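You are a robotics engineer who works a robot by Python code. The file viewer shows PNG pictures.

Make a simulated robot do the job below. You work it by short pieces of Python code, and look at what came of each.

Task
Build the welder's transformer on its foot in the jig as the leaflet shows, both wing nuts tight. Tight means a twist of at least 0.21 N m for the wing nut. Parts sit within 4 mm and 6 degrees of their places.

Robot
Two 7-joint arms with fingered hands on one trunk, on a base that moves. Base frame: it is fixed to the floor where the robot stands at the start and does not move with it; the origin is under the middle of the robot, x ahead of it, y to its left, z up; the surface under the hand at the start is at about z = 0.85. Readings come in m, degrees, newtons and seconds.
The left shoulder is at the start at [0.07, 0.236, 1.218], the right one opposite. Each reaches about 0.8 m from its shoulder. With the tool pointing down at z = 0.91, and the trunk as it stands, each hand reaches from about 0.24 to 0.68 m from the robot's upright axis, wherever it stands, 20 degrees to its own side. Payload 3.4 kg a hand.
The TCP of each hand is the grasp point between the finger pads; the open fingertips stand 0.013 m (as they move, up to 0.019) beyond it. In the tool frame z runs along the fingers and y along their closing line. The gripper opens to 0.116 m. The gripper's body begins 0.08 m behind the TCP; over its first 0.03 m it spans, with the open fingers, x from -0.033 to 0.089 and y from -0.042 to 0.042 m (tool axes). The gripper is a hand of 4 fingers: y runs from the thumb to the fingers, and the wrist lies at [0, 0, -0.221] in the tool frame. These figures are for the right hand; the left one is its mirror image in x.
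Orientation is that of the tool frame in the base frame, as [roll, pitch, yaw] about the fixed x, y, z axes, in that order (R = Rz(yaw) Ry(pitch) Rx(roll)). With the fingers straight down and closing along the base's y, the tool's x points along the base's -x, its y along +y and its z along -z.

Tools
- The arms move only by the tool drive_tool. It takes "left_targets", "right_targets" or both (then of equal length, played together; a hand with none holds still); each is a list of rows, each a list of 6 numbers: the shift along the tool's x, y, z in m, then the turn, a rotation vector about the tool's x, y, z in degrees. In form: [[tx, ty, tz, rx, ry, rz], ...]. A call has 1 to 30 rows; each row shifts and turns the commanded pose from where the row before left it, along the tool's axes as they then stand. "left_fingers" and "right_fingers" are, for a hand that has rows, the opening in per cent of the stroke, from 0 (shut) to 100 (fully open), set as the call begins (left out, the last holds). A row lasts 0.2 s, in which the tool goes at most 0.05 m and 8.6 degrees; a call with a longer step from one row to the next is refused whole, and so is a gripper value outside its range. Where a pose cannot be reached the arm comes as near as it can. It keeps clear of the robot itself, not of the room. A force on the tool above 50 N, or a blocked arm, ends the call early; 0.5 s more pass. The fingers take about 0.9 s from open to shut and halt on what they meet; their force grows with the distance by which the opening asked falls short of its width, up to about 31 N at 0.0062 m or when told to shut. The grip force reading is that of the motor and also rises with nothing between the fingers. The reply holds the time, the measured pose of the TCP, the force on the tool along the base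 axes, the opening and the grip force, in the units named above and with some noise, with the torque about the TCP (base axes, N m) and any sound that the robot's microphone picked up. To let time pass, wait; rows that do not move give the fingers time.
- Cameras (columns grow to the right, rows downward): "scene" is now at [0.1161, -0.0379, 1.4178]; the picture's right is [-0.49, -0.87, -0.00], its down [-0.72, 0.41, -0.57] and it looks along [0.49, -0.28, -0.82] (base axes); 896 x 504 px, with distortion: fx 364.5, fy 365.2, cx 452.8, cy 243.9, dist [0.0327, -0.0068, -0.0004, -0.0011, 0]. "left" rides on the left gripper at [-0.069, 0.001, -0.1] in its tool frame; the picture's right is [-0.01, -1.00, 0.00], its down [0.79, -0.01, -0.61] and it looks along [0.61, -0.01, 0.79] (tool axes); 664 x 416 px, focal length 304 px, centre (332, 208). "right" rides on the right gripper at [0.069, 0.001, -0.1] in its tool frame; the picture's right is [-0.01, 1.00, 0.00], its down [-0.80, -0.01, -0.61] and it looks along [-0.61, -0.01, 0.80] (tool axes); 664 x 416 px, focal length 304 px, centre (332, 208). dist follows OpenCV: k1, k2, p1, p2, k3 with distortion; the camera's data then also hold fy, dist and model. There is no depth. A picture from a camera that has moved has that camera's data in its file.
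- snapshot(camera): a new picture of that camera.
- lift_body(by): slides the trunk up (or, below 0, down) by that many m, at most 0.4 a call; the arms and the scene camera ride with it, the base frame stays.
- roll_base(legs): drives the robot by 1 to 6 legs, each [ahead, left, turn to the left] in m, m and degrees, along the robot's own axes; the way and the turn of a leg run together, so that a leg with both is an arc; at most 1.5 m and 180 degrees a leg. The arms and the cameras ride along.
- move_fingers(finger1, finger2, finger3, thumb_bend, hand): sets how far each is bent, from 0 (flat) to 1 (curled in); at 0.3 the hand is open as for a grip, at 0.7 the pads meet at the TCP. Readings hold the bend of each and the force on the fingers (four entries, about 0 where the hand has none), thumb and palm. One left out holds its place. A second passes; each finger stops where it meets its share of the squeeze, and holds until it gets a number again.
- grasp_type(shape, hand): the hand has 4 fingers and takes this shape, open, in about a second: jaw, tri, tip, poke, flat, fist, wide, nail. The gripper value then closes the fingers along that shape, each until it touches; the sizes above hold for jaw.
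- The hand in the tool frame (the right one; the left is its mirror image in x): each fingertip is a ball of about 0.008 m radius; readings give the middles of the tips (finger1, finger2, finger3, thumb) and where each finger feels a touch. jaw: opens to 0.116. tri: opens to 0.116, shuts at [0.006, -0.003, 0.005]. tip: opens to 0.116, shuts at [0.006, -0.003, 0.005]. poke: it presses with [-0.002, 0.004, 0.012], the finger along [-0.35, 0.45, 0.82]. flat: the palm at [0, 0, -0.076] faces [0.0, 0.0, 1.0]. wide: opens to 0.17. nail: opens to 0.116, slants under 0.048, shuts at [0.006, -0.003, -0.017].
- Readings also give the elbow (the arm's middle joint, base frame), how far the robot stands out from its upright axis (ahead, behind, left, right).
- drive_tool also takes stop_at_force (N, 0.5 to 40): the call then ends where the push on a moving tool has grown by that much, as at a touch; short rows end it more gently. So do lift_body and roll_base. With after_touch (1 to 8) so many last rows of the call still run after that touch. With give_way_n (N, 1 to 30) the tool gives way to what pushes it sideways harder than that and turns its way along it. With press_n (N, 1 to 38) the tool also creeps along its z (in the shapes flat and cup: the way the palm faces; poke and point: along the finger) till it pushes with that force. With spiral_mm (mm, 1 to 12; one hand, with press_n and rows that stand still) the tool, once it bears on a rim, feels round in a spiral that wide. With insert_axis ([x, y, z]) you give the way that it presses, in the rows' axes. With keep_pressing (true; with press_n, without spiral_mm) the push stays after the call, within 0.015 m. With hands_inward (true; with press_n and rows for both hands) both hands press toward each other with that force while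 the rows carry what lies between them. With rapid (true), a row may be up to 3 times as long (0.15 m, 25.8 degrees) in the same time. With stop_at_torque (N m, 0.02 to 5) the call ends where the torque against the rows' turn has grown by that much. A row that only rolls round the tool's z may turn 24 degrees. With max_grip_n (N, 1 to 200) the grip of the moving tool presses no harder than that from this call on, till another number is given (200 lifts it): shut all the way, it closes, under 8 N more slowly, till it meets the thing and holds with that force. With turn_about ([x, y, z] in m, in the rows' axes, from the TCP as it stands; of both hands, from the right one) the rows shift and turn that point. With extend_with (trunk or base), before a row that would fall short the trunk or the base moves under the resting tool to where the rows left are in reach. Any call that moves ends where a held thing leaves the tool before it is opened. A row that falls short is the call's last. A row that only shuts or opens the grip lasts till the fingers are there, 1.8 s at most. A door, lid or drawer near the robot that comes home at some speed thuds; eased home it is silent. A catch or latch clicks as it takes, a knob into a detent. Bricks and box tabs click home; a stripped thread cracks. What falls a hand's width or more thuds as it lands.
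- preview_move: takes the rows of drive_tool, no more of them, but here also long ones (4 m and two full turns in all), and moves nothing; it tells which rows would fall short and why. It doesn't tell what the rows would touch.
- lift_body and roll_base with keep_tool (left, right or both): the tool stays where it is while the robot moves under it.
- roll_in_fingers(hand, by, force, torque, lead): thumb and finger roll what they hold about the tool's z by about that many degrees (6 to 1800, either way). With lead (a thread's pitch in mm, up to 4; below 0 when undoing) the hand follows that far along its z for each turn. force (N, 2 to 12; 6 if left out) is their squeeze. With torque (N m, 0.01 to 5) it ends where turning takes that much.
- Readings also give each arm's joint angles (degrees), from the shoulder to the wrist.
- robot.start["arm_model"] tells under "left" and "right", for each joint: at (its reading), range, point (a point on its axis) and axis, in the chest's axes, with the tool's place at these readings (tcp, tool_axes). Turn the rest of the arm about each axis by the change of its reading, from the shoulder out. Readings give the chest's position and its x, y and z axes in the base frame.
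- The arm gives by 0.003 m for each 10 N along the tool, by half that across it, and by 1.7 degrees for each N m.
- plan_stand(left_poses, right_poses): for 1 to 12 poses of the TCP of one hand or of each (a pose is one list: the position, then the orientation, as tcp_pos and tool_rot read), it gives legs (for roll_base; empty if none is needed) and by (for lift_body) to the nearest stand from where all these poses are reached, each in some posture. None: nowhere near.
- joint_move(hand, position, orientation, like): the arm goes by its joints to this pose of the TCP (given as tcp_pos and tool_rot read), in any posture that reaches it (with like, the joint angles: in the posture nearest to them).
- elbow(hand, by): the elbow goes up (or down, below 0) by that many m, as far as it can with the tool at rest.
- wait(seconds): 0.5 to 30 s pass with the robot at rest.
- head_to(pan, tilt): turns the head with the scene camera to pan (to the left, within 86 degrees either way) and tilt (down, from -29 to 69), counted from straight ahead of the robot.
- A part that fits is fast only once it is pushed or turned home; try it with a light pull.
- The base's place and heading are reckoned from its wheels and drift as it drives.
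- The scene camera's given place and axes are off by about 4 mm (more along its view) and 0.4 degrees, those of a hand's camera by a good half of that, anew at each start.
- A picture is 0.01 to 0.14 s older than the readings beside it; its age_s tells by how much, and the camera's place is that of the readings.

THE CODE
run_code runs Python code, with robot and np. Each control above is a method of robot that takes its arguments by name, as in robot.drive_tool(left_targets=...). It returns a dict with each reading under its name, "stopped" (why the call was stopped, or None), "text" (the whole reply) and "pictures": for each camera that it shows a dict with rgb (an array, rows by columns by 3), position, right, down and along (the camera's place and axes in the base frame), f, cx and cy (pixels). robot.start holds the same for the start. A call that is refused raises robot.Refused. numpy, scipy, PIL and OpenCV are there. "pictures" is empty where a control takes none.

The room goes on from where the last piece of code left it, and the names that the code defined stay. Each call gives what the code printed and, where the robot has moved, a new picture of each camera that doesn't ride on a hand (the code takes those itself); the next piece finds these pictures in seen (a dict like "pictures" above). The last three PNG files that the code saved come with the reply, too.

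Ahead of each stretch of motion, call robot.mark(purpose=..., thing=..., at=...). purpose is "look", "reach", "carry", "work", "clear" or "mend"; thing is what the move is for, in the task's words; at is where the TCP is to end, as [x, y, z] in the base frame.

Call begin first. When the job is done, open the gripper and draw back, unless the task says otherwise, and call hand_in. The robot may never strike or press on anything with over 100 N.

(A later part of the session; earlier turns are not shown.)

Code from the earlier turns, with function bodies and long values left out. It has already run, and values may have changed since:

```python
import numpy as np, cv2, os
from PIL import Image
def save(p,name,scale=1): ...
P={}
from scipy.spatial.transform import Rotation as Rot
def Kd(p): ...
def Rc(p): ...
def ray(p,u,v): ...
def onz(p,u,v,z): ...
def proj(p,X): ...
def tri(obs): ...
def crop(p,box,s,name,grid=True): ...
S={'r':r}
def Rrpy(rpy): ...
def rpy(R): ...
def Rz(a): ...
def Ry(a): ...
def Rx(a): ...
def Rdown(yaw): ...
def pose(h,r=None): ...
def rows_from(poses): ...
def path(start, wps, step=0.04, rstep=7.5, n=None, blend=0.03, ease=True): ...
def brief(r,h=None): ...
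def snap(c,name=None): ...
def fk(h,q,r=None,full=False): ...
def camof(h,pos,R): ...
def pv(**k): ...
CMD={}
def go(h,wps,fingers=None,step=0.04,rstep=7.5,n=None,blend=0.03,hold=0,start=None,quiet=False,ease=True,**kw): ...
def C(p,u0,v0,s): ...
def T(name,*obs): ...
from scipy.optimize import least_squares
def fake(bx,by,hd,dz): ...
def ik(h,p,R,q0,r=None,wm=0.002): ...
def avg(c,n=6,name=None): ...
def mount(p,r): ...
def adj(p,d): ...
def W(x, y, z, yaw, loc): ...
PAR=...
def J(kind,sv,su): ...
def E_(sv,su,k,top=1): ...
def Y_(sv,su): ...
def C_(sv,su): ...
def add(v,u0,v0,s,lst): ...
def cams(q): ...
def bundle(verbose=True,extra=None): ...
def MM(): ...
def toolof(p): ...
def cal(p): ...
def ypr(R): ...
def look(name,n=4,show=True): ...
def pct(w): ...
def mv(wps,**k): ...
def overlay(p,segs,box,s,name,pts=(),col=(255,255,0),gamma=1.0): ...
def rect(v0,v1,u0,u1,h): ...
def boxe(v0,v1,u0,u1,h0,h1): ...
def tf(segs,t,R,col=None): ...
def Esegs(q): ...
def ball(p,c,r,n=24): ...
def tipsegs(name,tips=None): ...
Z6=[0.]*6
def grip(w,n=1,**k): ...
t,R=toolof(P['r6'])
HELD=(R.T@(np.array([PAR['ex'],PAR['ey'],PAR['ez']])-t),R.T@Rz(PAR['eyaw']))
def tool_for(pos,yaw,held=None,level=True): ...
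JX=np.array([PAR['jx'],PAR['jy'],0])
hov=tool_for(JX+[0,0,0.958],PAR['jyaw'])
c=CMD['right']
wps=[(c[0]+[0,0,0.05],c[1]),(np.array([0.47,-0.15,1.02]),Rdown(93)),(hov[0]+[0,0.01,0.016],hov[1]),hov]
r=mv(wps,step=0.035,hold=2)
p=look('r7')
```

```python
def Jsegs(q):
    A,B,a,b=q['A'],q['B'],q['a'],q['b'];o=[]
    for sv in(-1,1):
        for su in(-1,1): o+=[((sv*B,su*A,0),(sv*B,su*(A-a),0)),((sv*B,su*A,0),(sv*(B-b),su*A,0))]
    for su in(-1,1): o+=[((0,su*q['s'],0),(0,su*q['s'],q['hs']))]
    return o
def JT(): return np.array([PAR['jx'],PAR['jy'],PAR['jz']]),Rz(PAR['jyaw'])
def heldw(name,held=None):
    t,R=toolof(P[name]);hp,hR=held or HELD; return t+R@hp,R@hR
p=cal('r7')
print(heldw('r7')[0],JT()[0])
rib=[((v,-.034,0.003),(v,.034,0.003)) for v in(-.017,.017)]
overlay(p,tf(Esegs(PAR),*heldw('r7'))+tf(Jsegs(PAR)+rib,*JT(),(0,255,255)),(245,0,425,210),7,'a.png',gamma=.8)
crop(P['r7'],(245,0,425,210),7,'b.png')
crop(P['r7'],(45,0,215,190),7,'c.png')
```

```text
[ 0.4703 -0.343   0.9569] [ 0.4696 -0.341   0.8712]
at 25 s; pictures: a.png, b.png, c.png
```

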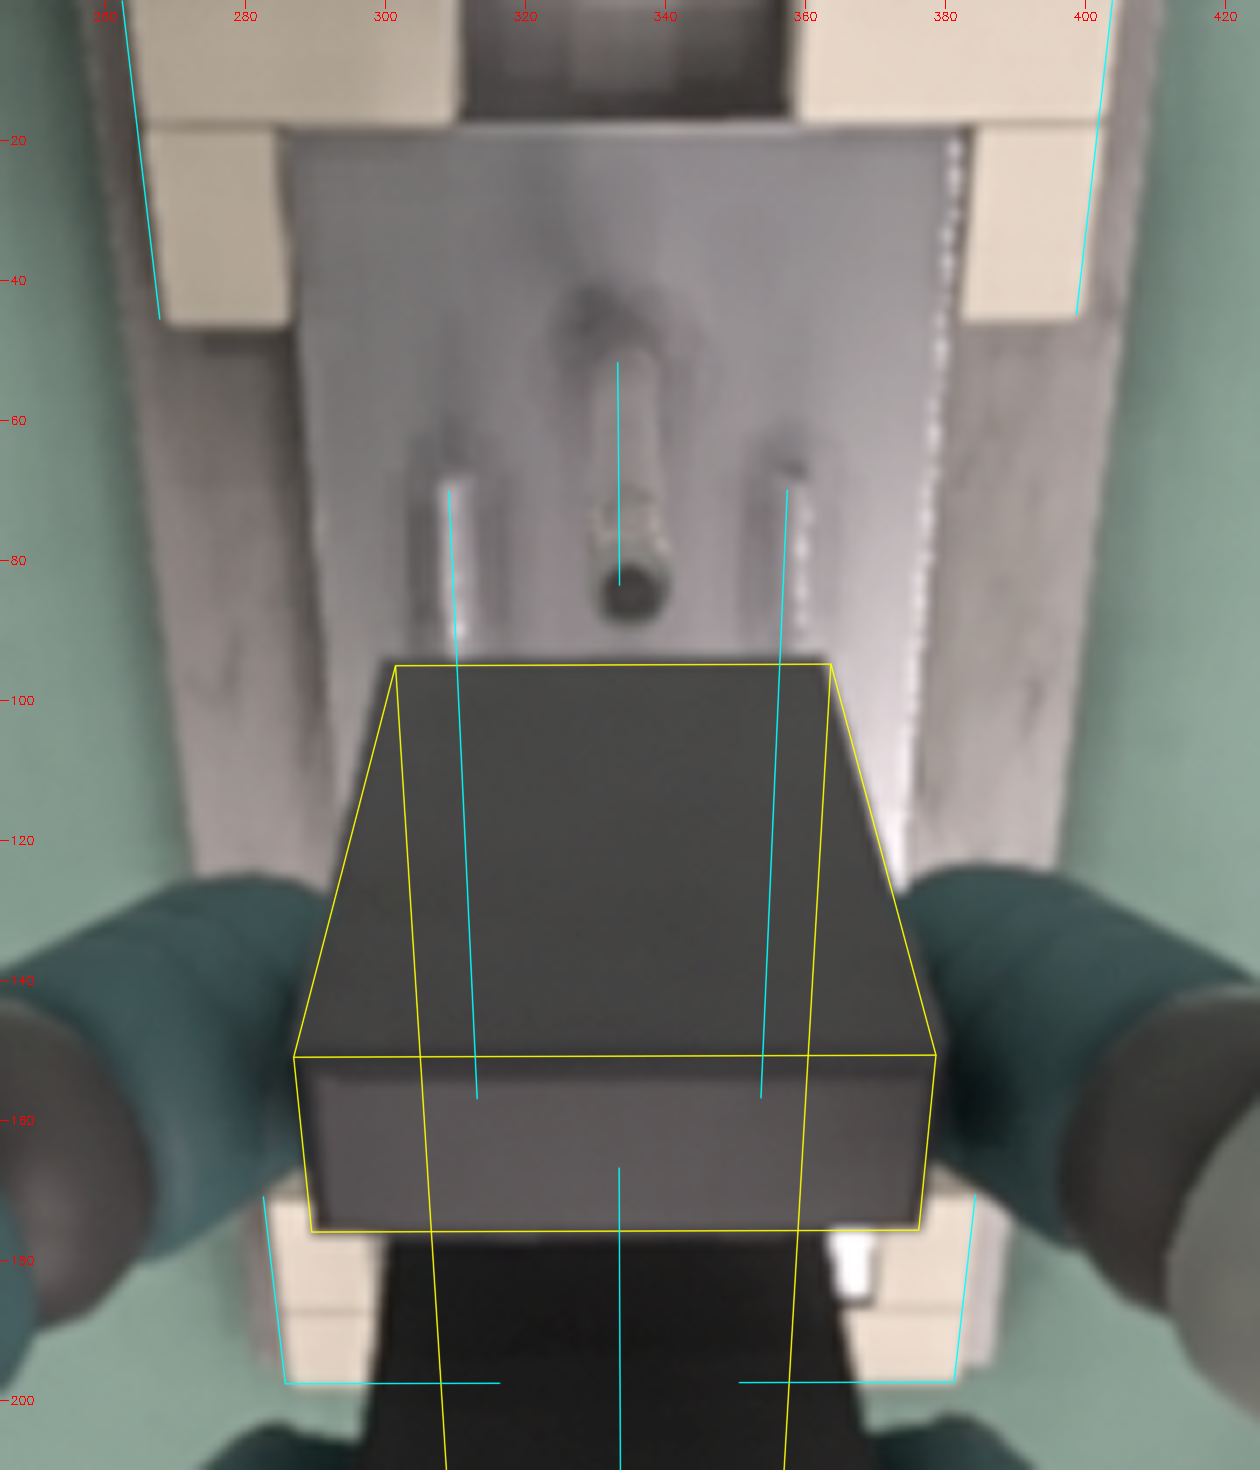

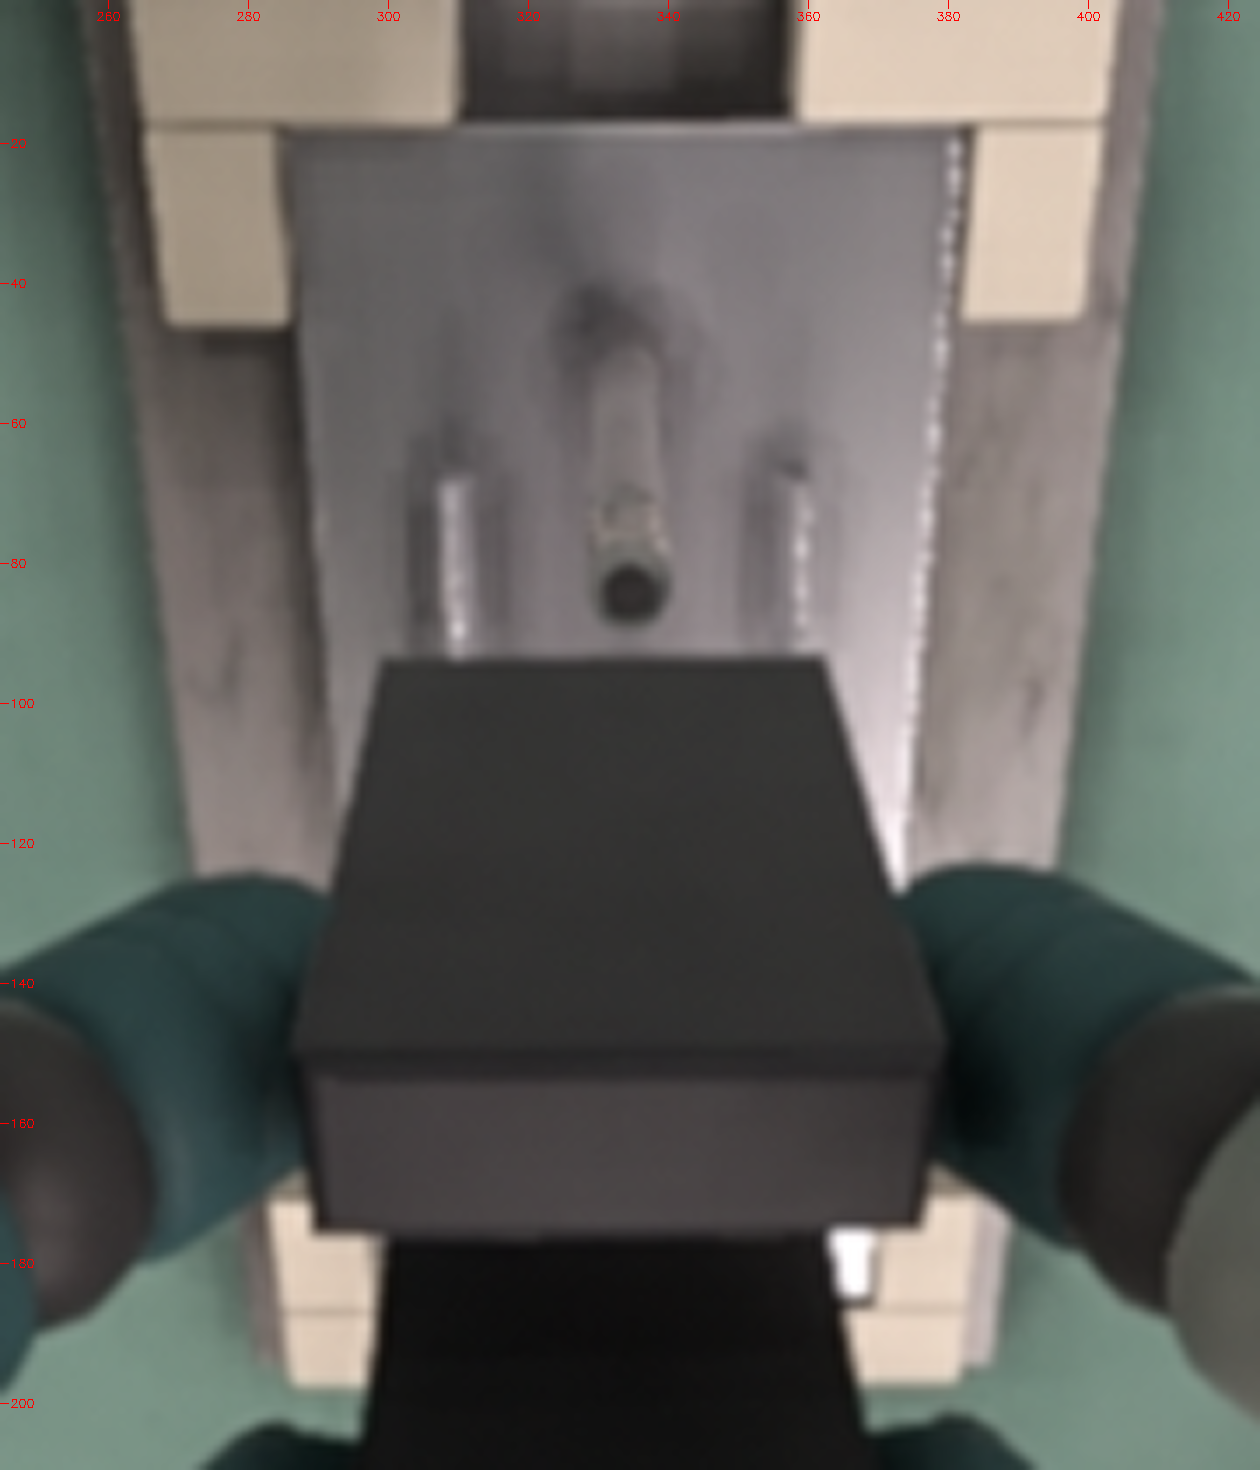

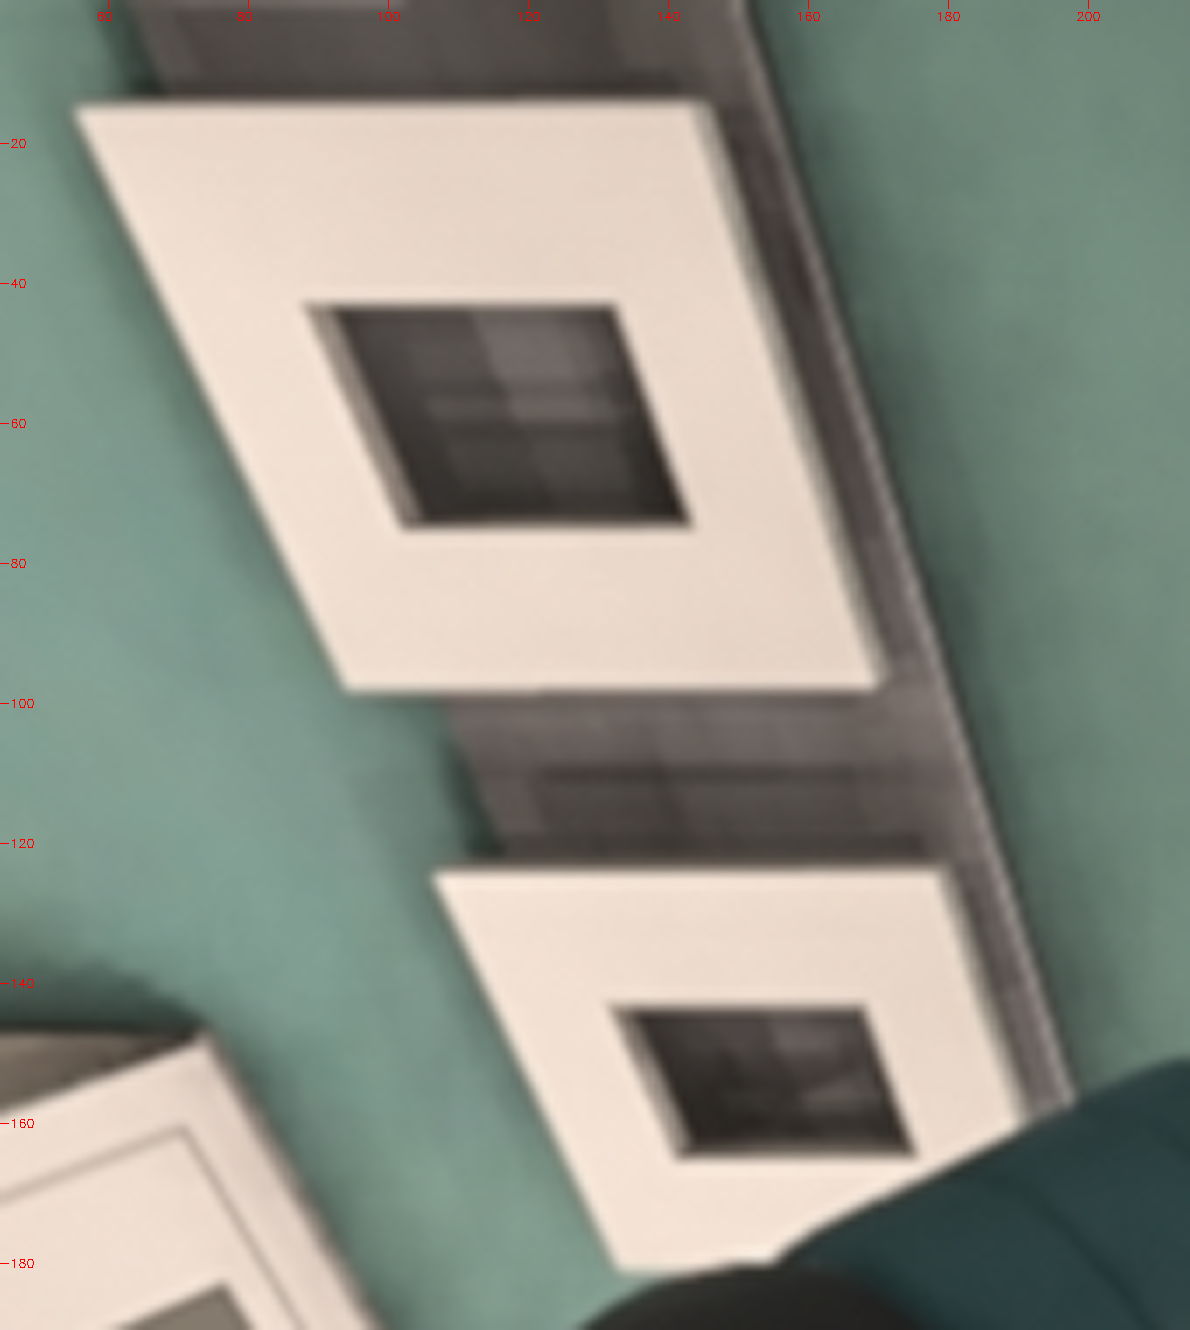

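```python
PAR.update(w1x=.615,w1y=-.289,w2x=.624,w2y=-.363,wz=.866,w1yaw=7,w2yaw=7,WL=.030,WW=.027,HL=.016,HW=.011)
def Wa(i,sv,su,hole=False):
    return lambda q:W(q['w%dx'%i],q['w%dy'%i],q['wz'],q['w%dyaw'%i],(sv*q['HL' if hole else 'WL'],su*q['HW' if hole else 'WW'],0))
add('r7',245,0,7,[(J('s',1,-1),165,327),(J('s',-1,-1),1085,320),(J('o',1,1),291,1388),(J('o',-1,1),960,1385),(J('s',1,1),268,1201),(J('stud',0,-1),630,594)])
add('r7',45,0,7,[(Wa(2,1,-1),72,103),(Wa(2,-1,-1),692,100),(Wa(2,1,1),345,693),(Wa(2,-1,1),872,690),(Wa(2,1,-1,1),301,301),(Wa(2,-1,-1,1),617,302),(Wa(2,1,1,1),404,531),(Wa(2,-1,1,1),696,528),
 (Wa(1,1,-1),430,872),(Wa(1,-1,-1),939,869),(Wa(1,1,1),618,1273),(Wa(1,1,-1,1),608,1003),(Wa(1,-1,-1,1),866,1005),(Wa(1,1,1,1),677,1161),(Wa(1,-1,1,1),920,1159)])
crop(P['s2'],(425,130,610,240),8,'a.png')
crop(P['r3'],(15,0,235,250),5,'b.png')
crop(P['r2'],(330,165,475,300),9,'c.png')
```

```text
at 25 s; pictures: a.png, b.png, c.png
```

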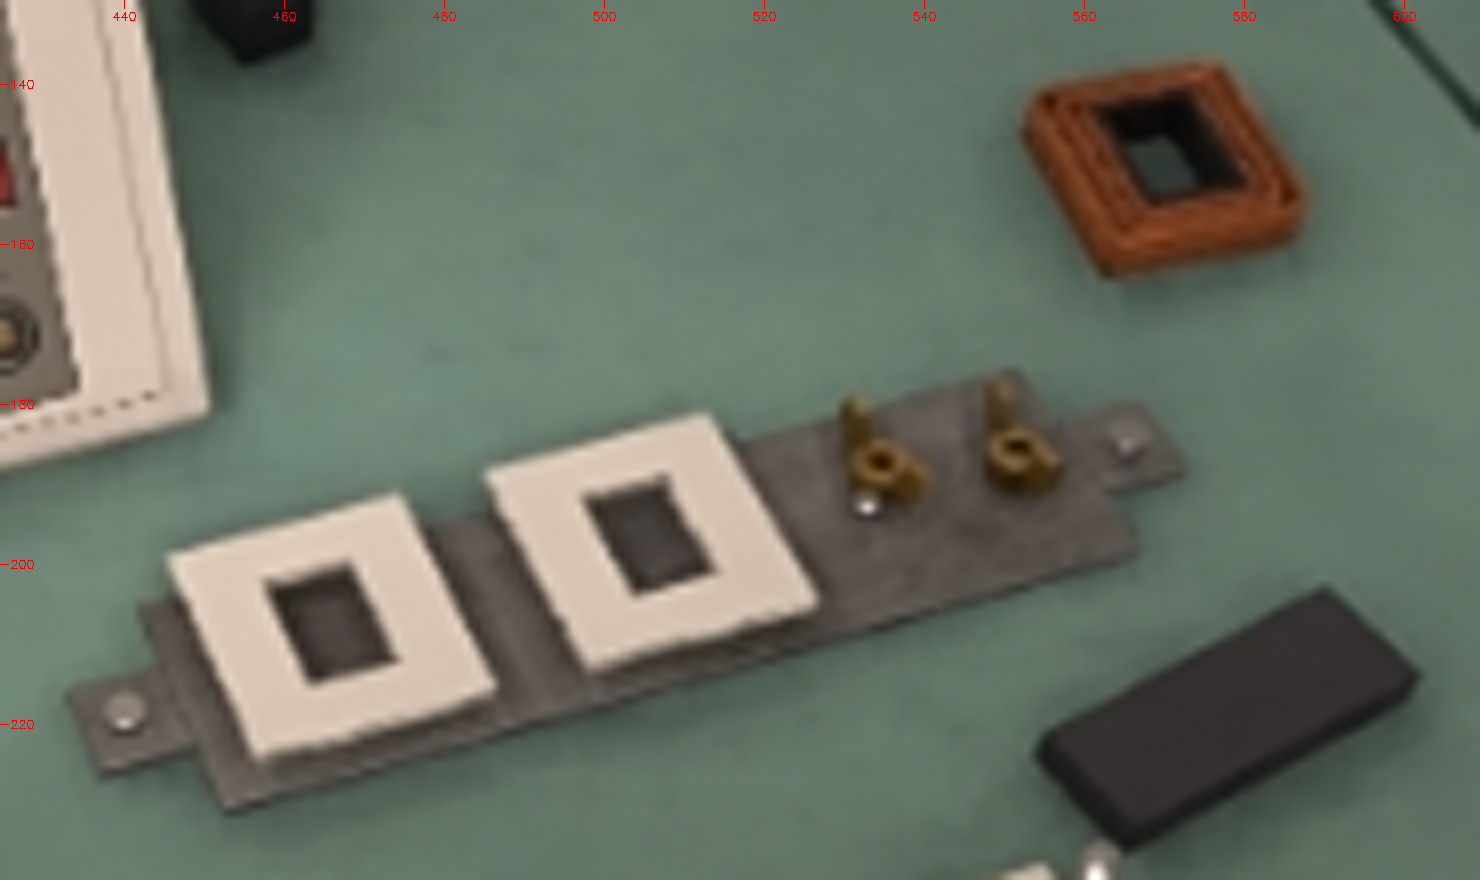

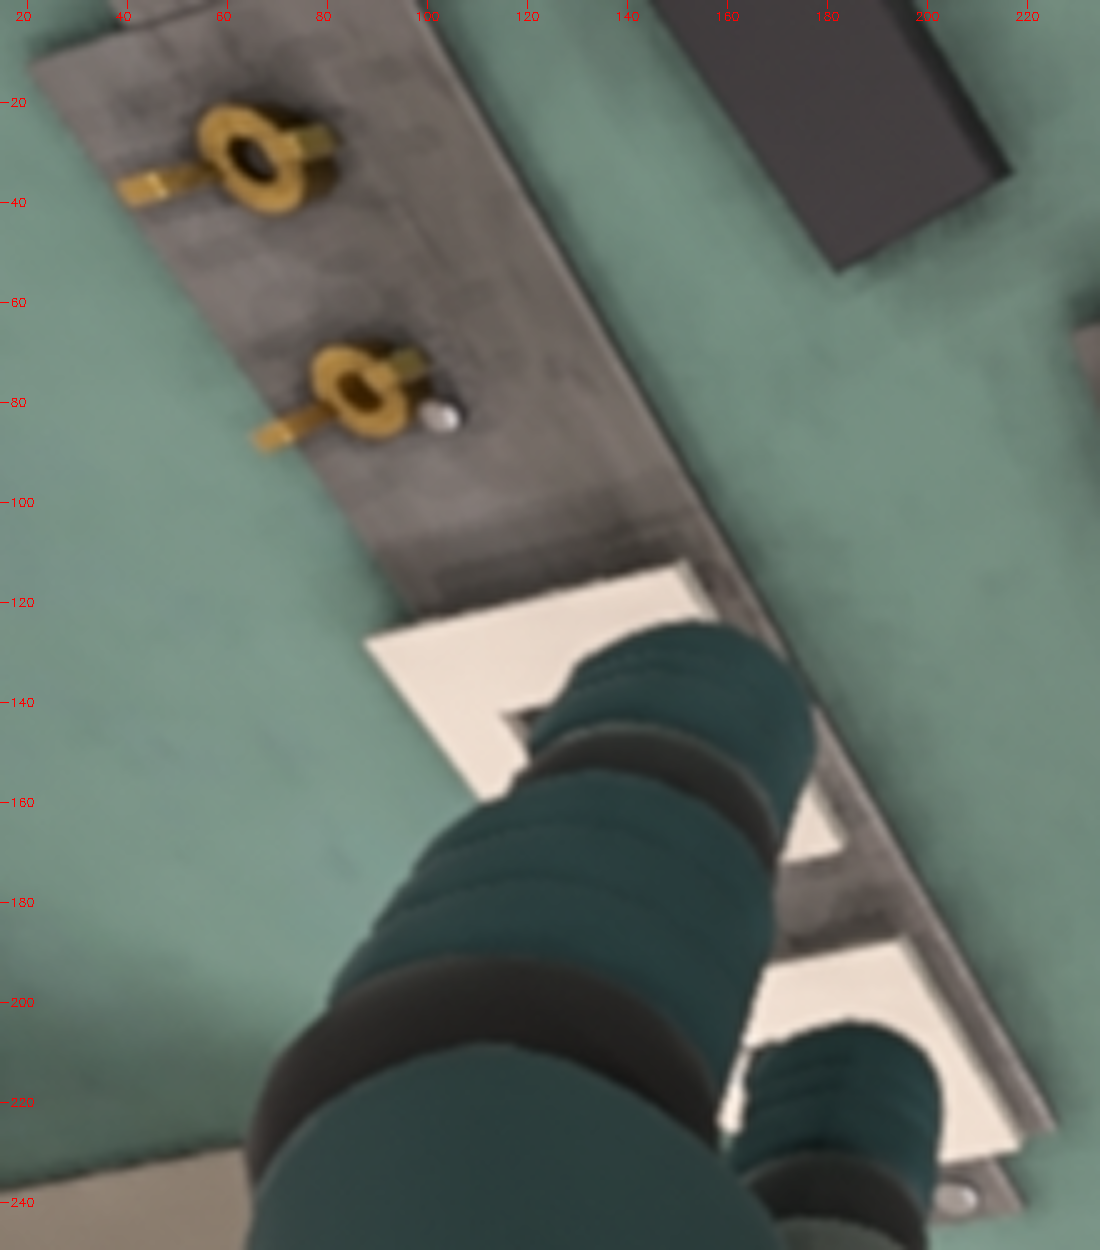

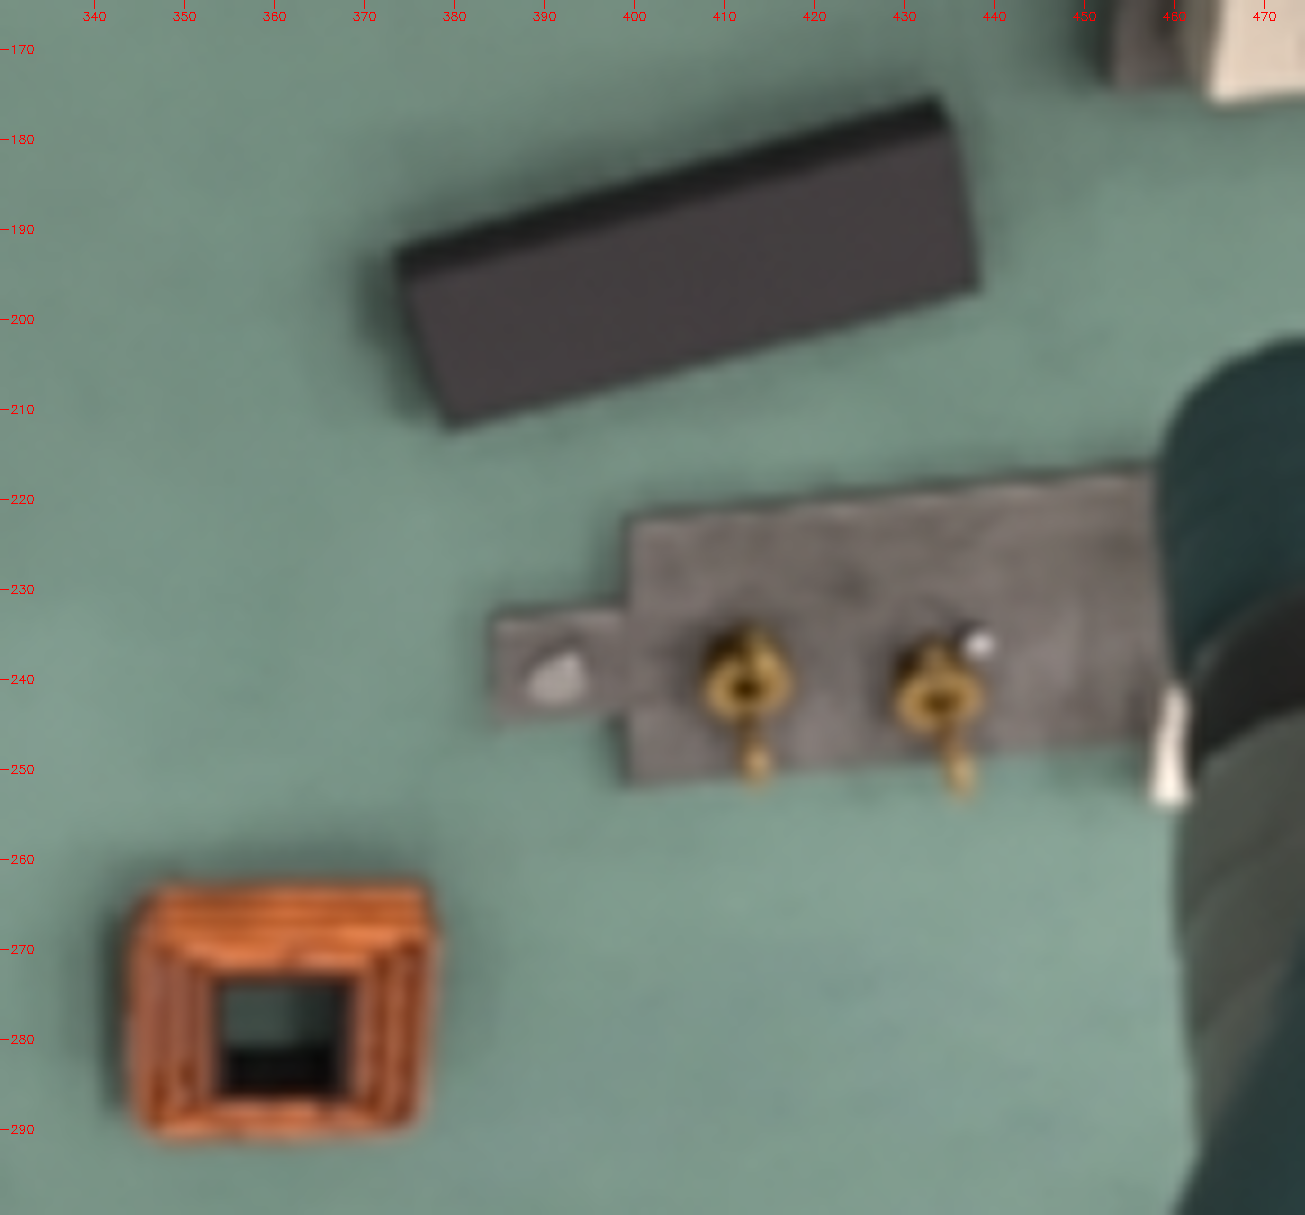

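```python
PAR.update(ix=.557,iy=-.472,iz=.86,iyaw=16,IL=.0397,IT=.0146,IH=.0095,c2x=.72,c2y=-.524,c2yaw=1,n1x=.638,n1y=-.422,n2x=.636,n2y=-.454,nz=.862)
def I_(sv,su,top=1): return lambda q:W(q['ix'],q['iy'],q['iz'],q['iyaw'],(sv*q['IT'],su*q['IL'],(top-1)*q['IH']))
def C2(sv,su): return lambda q:W(q['c2x'],q['c2y'],q['yz'],q['c2yaw'],(sv*q['SL'],su*q['SW'],0))
def N_(i): return lambda q:np.array([q['n%dx'%i],q['n%dy'%i],q['nz']])
add('s2',425,130,8,[(Wa(1,1,1),165,556),(Wa(1,1,-1),398,491),(Wa(1,-1,1),255,757),(Wa(1,-1,-1),498,686),(Wa(1,1,1,1),263,579),(Wa(1,-1,1,1),309,687),(Wa(1,-1,-1,1),401,661),
 (Wa(2,1,1),483,470),(Wa(2,1,-1),707,410),(Wa(2,-1,1),589,668),(Wa(2,-1,-1),820,600),(Wa(2,1,1,1),581,495),(Wa(2,-1,1,1),633,597),(Wa(2,-1,-1,1),718,572),
 (I_(1,1),1043,737),(I_(1,-1),1327,586),(I_(-1,-1),1421,672),(I_(-1,1,0),1124,853),(N_(1),881,461),(N_(2),1016,447),(C2(1,1),1092,102),(C2(1,-1),1195,87),(C2(-1,-1),1249,187),(C2(-1,1),1145,206)])
add('r3',15,0,5,[(Wa(2,1,-1),360,641),(Wa(2,-1,-1),676,563),(Wa(2,1,-1,1),498,714),(Wa(1,-1,-1),897,940),(I_(1,1),836,274),(I_(-1,1,0),1017,172),(N_(1),360,392),(N_(2),251,158)])
add('r2',330,165,9,[(I_(1,1),983,291),(I_(1,-1),444,434),(I_(-1,-1,0),392,250),(I_(-1,1,0),938,92),(I_(-1,1),953,131),(N_(1),940,702),(N_(2),746,687),(C2(-1,-1),213,975),(C2(-1,1),357,974),(C2(1,1),350,1102),(C2(1,-1),215,1103)])
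s=bundle()
def fitpose(name,picks,t0,R0_,sig=(.003,.003,.001,.03,.03,.03),ps=.4):
    # picks: (local xyz, u, v); returns world pose of the thing in that picture
    p=cal(name);L=np.array([k[0] for k in picks],float);uv=np.array([k[1:] for k in picks],float)
    def f(x):
        R=R0_@Rot.from_rotvec(x[3:]).as_matrix()
        return np.r_[((proj(p,t0+R0_@x[:3]+L@R.T)-uv)/ps).ravel(),x/np.array(sig)]
    s=least_squares(f,np.zeros(6),x_scale=1e-3,loss='soft_l1');x=s.x
    print('shift mm',(x[:3]*1000).round(2),'turn',np.degrees(x[3:]).round(2),'rms',round(np.sqrt(np.mean(s.fun[:-6]**2))*ps,2))
    return t0+R0_@x[:3],R0_@Rot.from_rotvec(x[3:]).as_matrix()
def pk(u0,v0,s,lst): return [(l,u0+x/s,v0+y/s) for l,x,y in lst]
q=PAR;T_,L,I,H=q['ET'],q['EL'],q['EI'],q['EH']
te,Re=fitpose('r7',pk(245,0,7,[((T_,-L,0),383,660),((-T_,-L,0),826,657),((T_,-L,H),300,1058),((-T_,-L,H),942,1055),((T_,-I,H),316,1234),((-T_,-I,H),921,1228)])+[((T_,L,H),302.3,301),((-T_,L,H),363.7,300.3)],*heldw('r7'))
print(te,JT()[0],np.degrees(np.arctan2(Re[1,0],Re[0,0])),np.degrees(Re[:2,2]))
```

```text
jx=0.4693(0.0005) jy=-0.3414(0.0005) jz=0.8712(0.0019) jyaw=6.8522(0.1024) A=0.0777(0.0002) B=0.0446(0.0001) a=0.0287(0.0002) b=0.0287(0.0002) s=0.0451(0.0002) hs=0.0790(0.0003) c=0.0971(0.0003) hb=-0.0145(0.0005) ex=0.4705(0.0007) ey=-0.0306(0.0007) ez=0.8503(0.0020) eyaw=0.7066(0.1346) EL=0.0397(0.0002) ET=0.0146(0.0001) EH=0.0578(0.0004) EM=0.0090(0.0002) EI=0.0304(0.0001) yx=0.3694(0.0007) yy=-0.0240(0.0007) yz=0.8621(0.0020) yyaw=-56.7901(0.3871) SL=0.0184(0.0001) SW=0.0135(0.0001) cx=0.3936(0.0006) cy=-0.1559(0.0007) cyaw=-6.0709(0.7704) dr0=0.0010(0.0006) ds0=-0.0017(0.0015) dr1=0.0005(0.0012) ds1=0.0004(0.0016) dr2=0.0003(0.0015) ds2=0.0002(0.0016) dr3=-0.0006(0.0013) ds3=-0.0005(0.0024) dr4=-0.0023(0.0015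) ds4=-0.0033(0.0027) dr5=-0.0015(0.0016) ds5=0.0024(0.0018) w1x=0.6191(0.0008) w1y=-0.2883(0.0007) w2x=0.6280(0.0008) w2y=-0.3629(0.0007) wz=0.8666(0.0020) w1yaw=6.8933(0.2572) w2yaw=6.8498(0.1967) WL=0.0295(0.0002) WW=0.0274(0.0001) HL=0.0155(0.0001) HW=0.0106(0.0001) ix=0.5612(0.0008) iy=-0.4740(0.0007) iz=0.8586(0.0020) iyaw=18.6744(0.3027) IL=0.0399(0.0002) IT=0.0147(0.0003) IH=0.0093(0.0009) c2x=0.7242(0.0011) c2y=-0.5258(0.0010) c2yaw=-0.4497(0.9094) n1x=0.6427(0.0011) n1y=-0.4228(0.0008) n2x=0.6396(0.0011) n2y=-0.4546(0.0007) nz=0.8602(0.0021)
rms px 0.3070328614948796 max 1.267768063790129
{'r2': [-0.0, 0.0, -0.0, -0.3, -0.3, -0.2], 'r3': [0.2, 0.0, 0.2, -0.0, 1.3, 0.5], 'r4': [-0.1, -0.1, 0.1, 0.2, -0.4, 0.0], 'r5': [0.1, 0.2, -0.1, -0.3, 0.2, -0.1], 'r7': [-0.1, -0.1, -0.1, 0.4, -0.6, -0.3], 's2': [-0.0, 0.0, 0.0, -0.0, -0.1, 0.0]}
shift mm [ 0.77 -1.03 -0.57] turn [-0.55 -0.84 -0.3 ] rms 0.23
[ 0.4712 -0.3439  0.9563] [ 0.4693 -0.3414  0.8712] 6.569672648562692 [-0.9811  0.4841]
at 25 s; pictures: none, as the robot has not moved
```

```python
def sethold(name,t,R):
    global HELD
    tt,RR=toolof(P[name]); HELD=(RR.T@(t-tt),RR.T@R)
def cmd_for(name,tgt):
    # commanded pose that should give actual pose tgt, from the present offset between command and actual
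    tt,RR=toolof(P[name]); c=CMD['right']
    return tgt[0]+(c[0]-tt), c[1]@RR.T@tgt[1]
def aim(name,pos,yaw,tilt=None):
    hp,hR=HELD; R=(Rz(yaw) if tilt is None else tilt@Rz(yaw))@hR.T
    return cmd_for(name,(np.array(pos,float)-R@hp,R))
sethold('r7',te,Re)
JX=np.array([PAR['jx'],PAR['jy'],0])
half=Rx(-0.2)
a=aim('r7',JX+[0,0,0.952],PAR['jyaw'],half); b=aim('r7',JX+[0,0,0.883],PAR['jyaw'],half)
print(CMD['right'][0],a[0],ypr(a[1]),b[0])
ps=path(CMD['right'],[a],n=2,ease=False)+path(a,[b],step=0.012)[1:]
def play(ps,fingers=None,hold=0,**kw):
    a={'right_targets':rows_from(ps)+[Z6]*hold}
    if fingers is not None: a['right_fingers']=pct(fingers)
    r=robot.drive_tool(**a,**kw); S['r']=r; CMD['right']=ps[-1]; brief(r,'right'); return r
r=play(ps,stop_at_force=6)
p=look('r8'); print(heldw('r8')[0])
overlay(cal('r8'),tf(Esegs(PAR),*heldw('r8'))+tf(Jsegs(PAR)+rib,*JT(),(0,255,255)),(215,0,455,310),4,'a.png',gamma=.8)
```

```text
[ 0.4724 -0.3576  1.0036] [ 0.4714 -0.3553  0.9992] [97.36 -0.98  0.28] [ 0.4714 -0.3553  0.9302]
t 28.3 stopped None
right pos [0.4713, -0.3564, 0.9297] rot [178.9, 0.6, -82.4] F [0.6, -0.1, -4.1] T [-0.06, -0.03, 0.0] w 0.0262 gf 31.4 ff [28.5, 28.1, 27.1, 0.0, 29.7, 0.0] q [106.0, 59.2, -108.5, 129.0, -85.5, 81.3, 60.2]
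  >> right joints allow a turn about the tool's z of: [110.0, -230.0]
r8 tool from cam [ 0.4719 -0.3569  0.93  ] [97.41 -1.1   0.45]
[ 0.469  -0.3409  0.884 ]
at 28 s; pictures: scene, a.png
```

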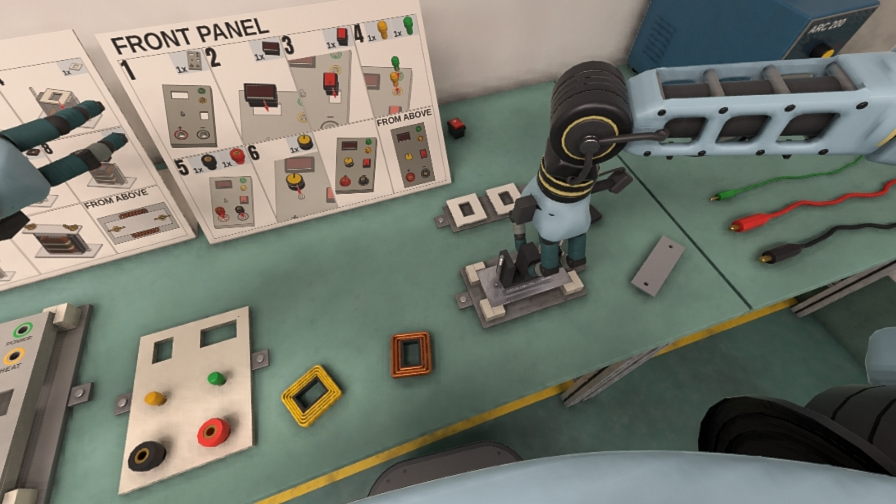

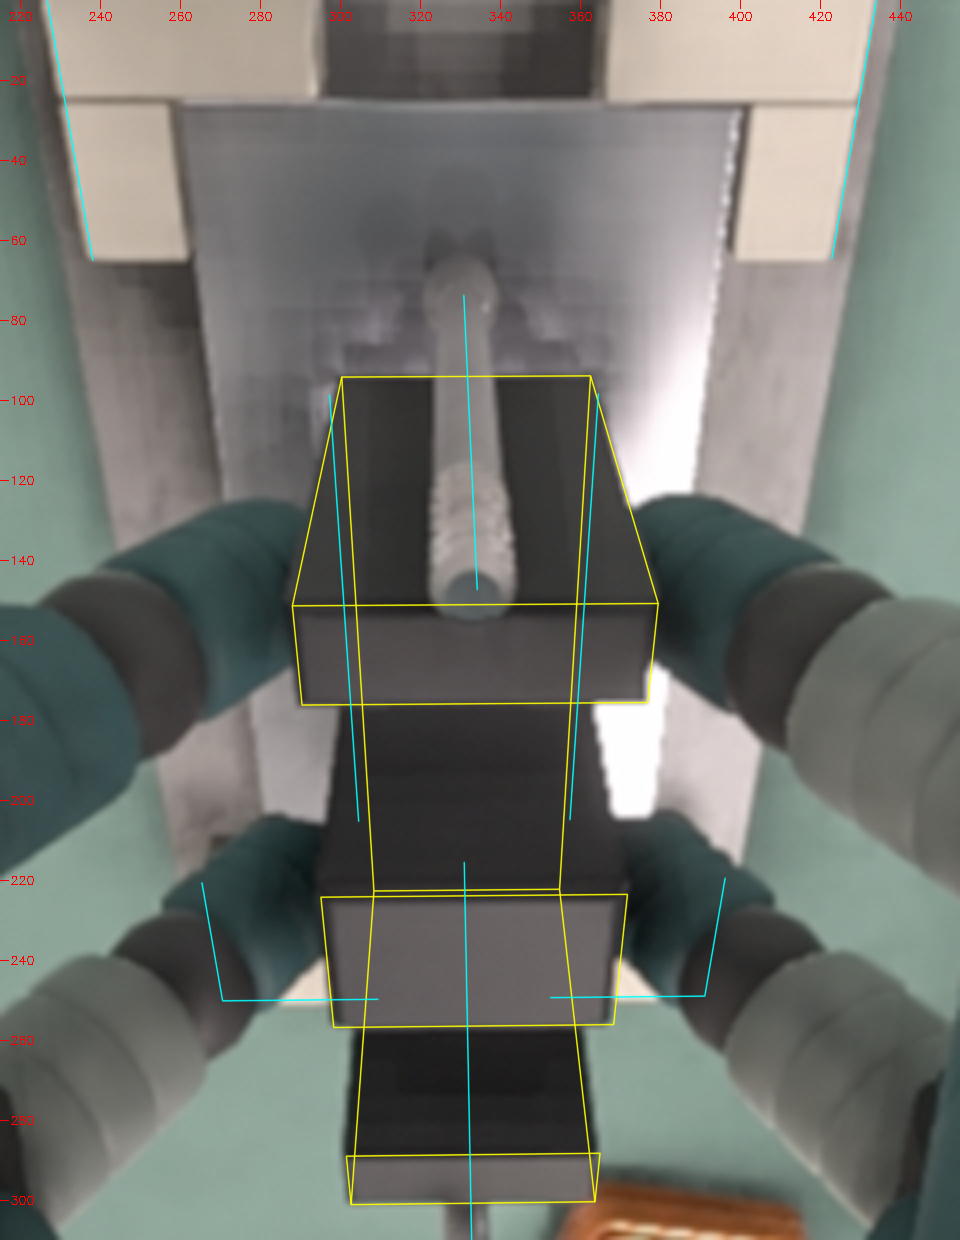

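```python
a=aim('r8',JX+[0.0003,0.0002,0.879],PAR['jyaw'],half); b=aim('r8',JX+[0.0003,0.0002,0.867],PAR['jyaw'],half)
ps=path(CMD['right'],[a],n=2,ease=False)+path(a,[b],n=7,ease=False)[1:]
r=play(ps,stop_at_force=5)
p=look('r9'); print(heldw('r9')[0])
overlay(cal('r9'),tf(Esegs(PAR),*heldw('r9'))+tf(Jsegs(PAR)+rib,*JT(),(0,255,255)),(215,0,455,350),4,'a.png',gamma=.8)
```

```text
t 30.6 stopped stopped in row 9 (right hand): the force on the tool changed by as much as was asked; the commanded pose now lies on the row's line, as far along as the tool got
right pos [0.4716, -0.3564, 0.9186] rot [178.8, 0.0, -82.9] F [0.4, -1.3, -3.6] T [-0.03, -0.03, 0.0] w 0.026 gf 30.7 ff [28.7, 28.8, 28.2, 0.0, 29.4, 0.1] q [104.5, 58.2, -109.3, 128.5, -87.3, 80.4, 61.3]
  >> right joints allow a turn about the tool's z of: [110.0, -230.0]
  >> stopped in row 9 (right hand): the force on the tool changed by as much as was asked; the commanded pose now lies on the row's line, as far along as the tool got
r9 tool from cam [ 0.4708 -0.3566  0.9186] [97.02 -1.28 -0.17]
[ 0.4678 -0.3411  0.8724]
at 31 s; pictures: scene, a.png
```

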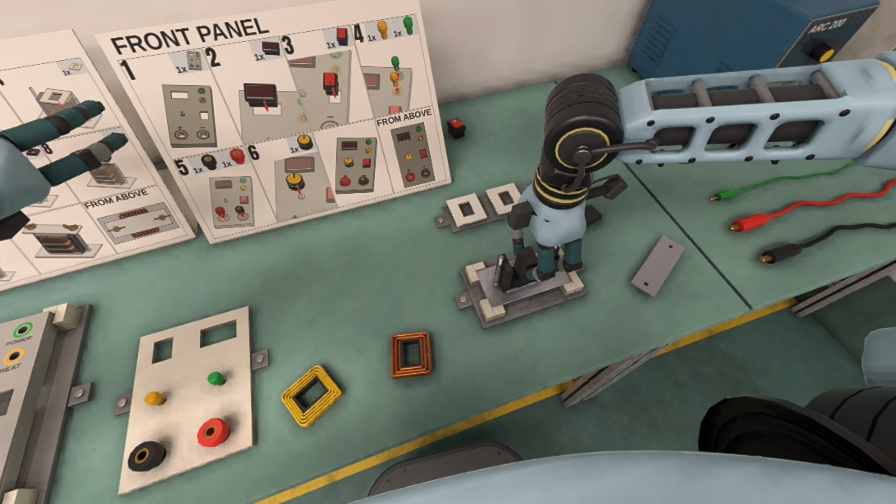

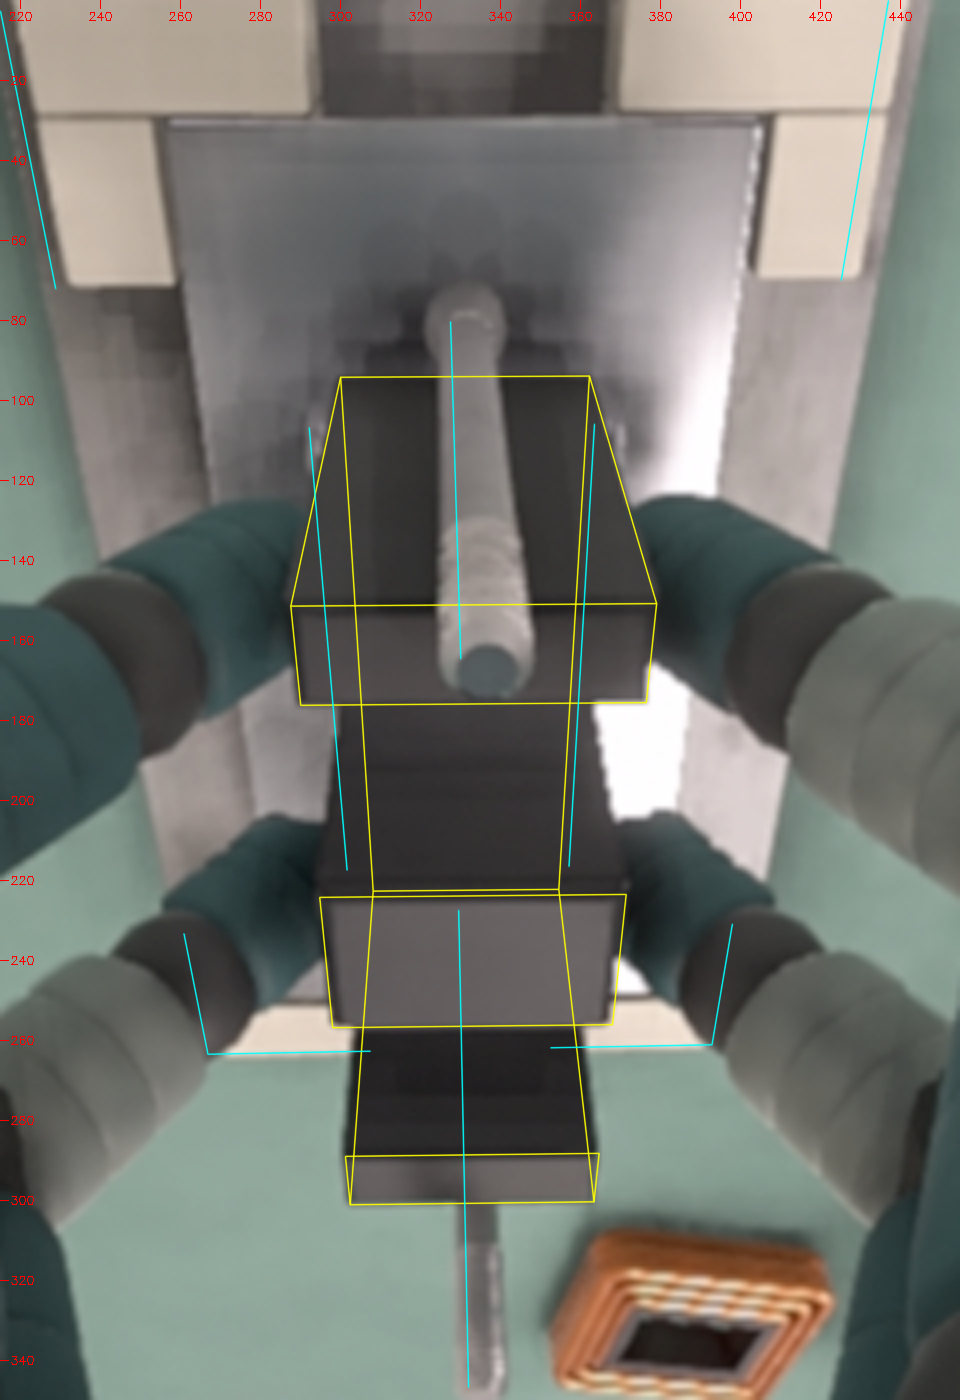

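```python
print(P['r9']['age_s'])
p=avg('right',4,'r9'); t,R=toolof(p); print(t,ypr(R),heldw('r9')[0],p['age_s'])
overlay(cal('r9'),tf(Esegs(PAR),*heldw('r9'))+tf(Jsegs(PAR)+rib,*JT(),(0,255,255)),(215,0,455,350),4,'a.png',gamma=.8)
p=avg('scene',4,'s9')
overlay(cal('s9'),tf(Esegs(PAR),*heldw('r9'))+tf(Jsegs(PAR),*JT(),(0,255,255)),(445,225,600,335),9,'b.png',gamma=.7)
```

```text
0.021
[ 0.4708 -0.3566  0.9186] [97.02 -1.28 -0.17] [ 0.4678 -0.3411  0.8724] 0.021
at 31 s; pictures: a.png, b.png
```

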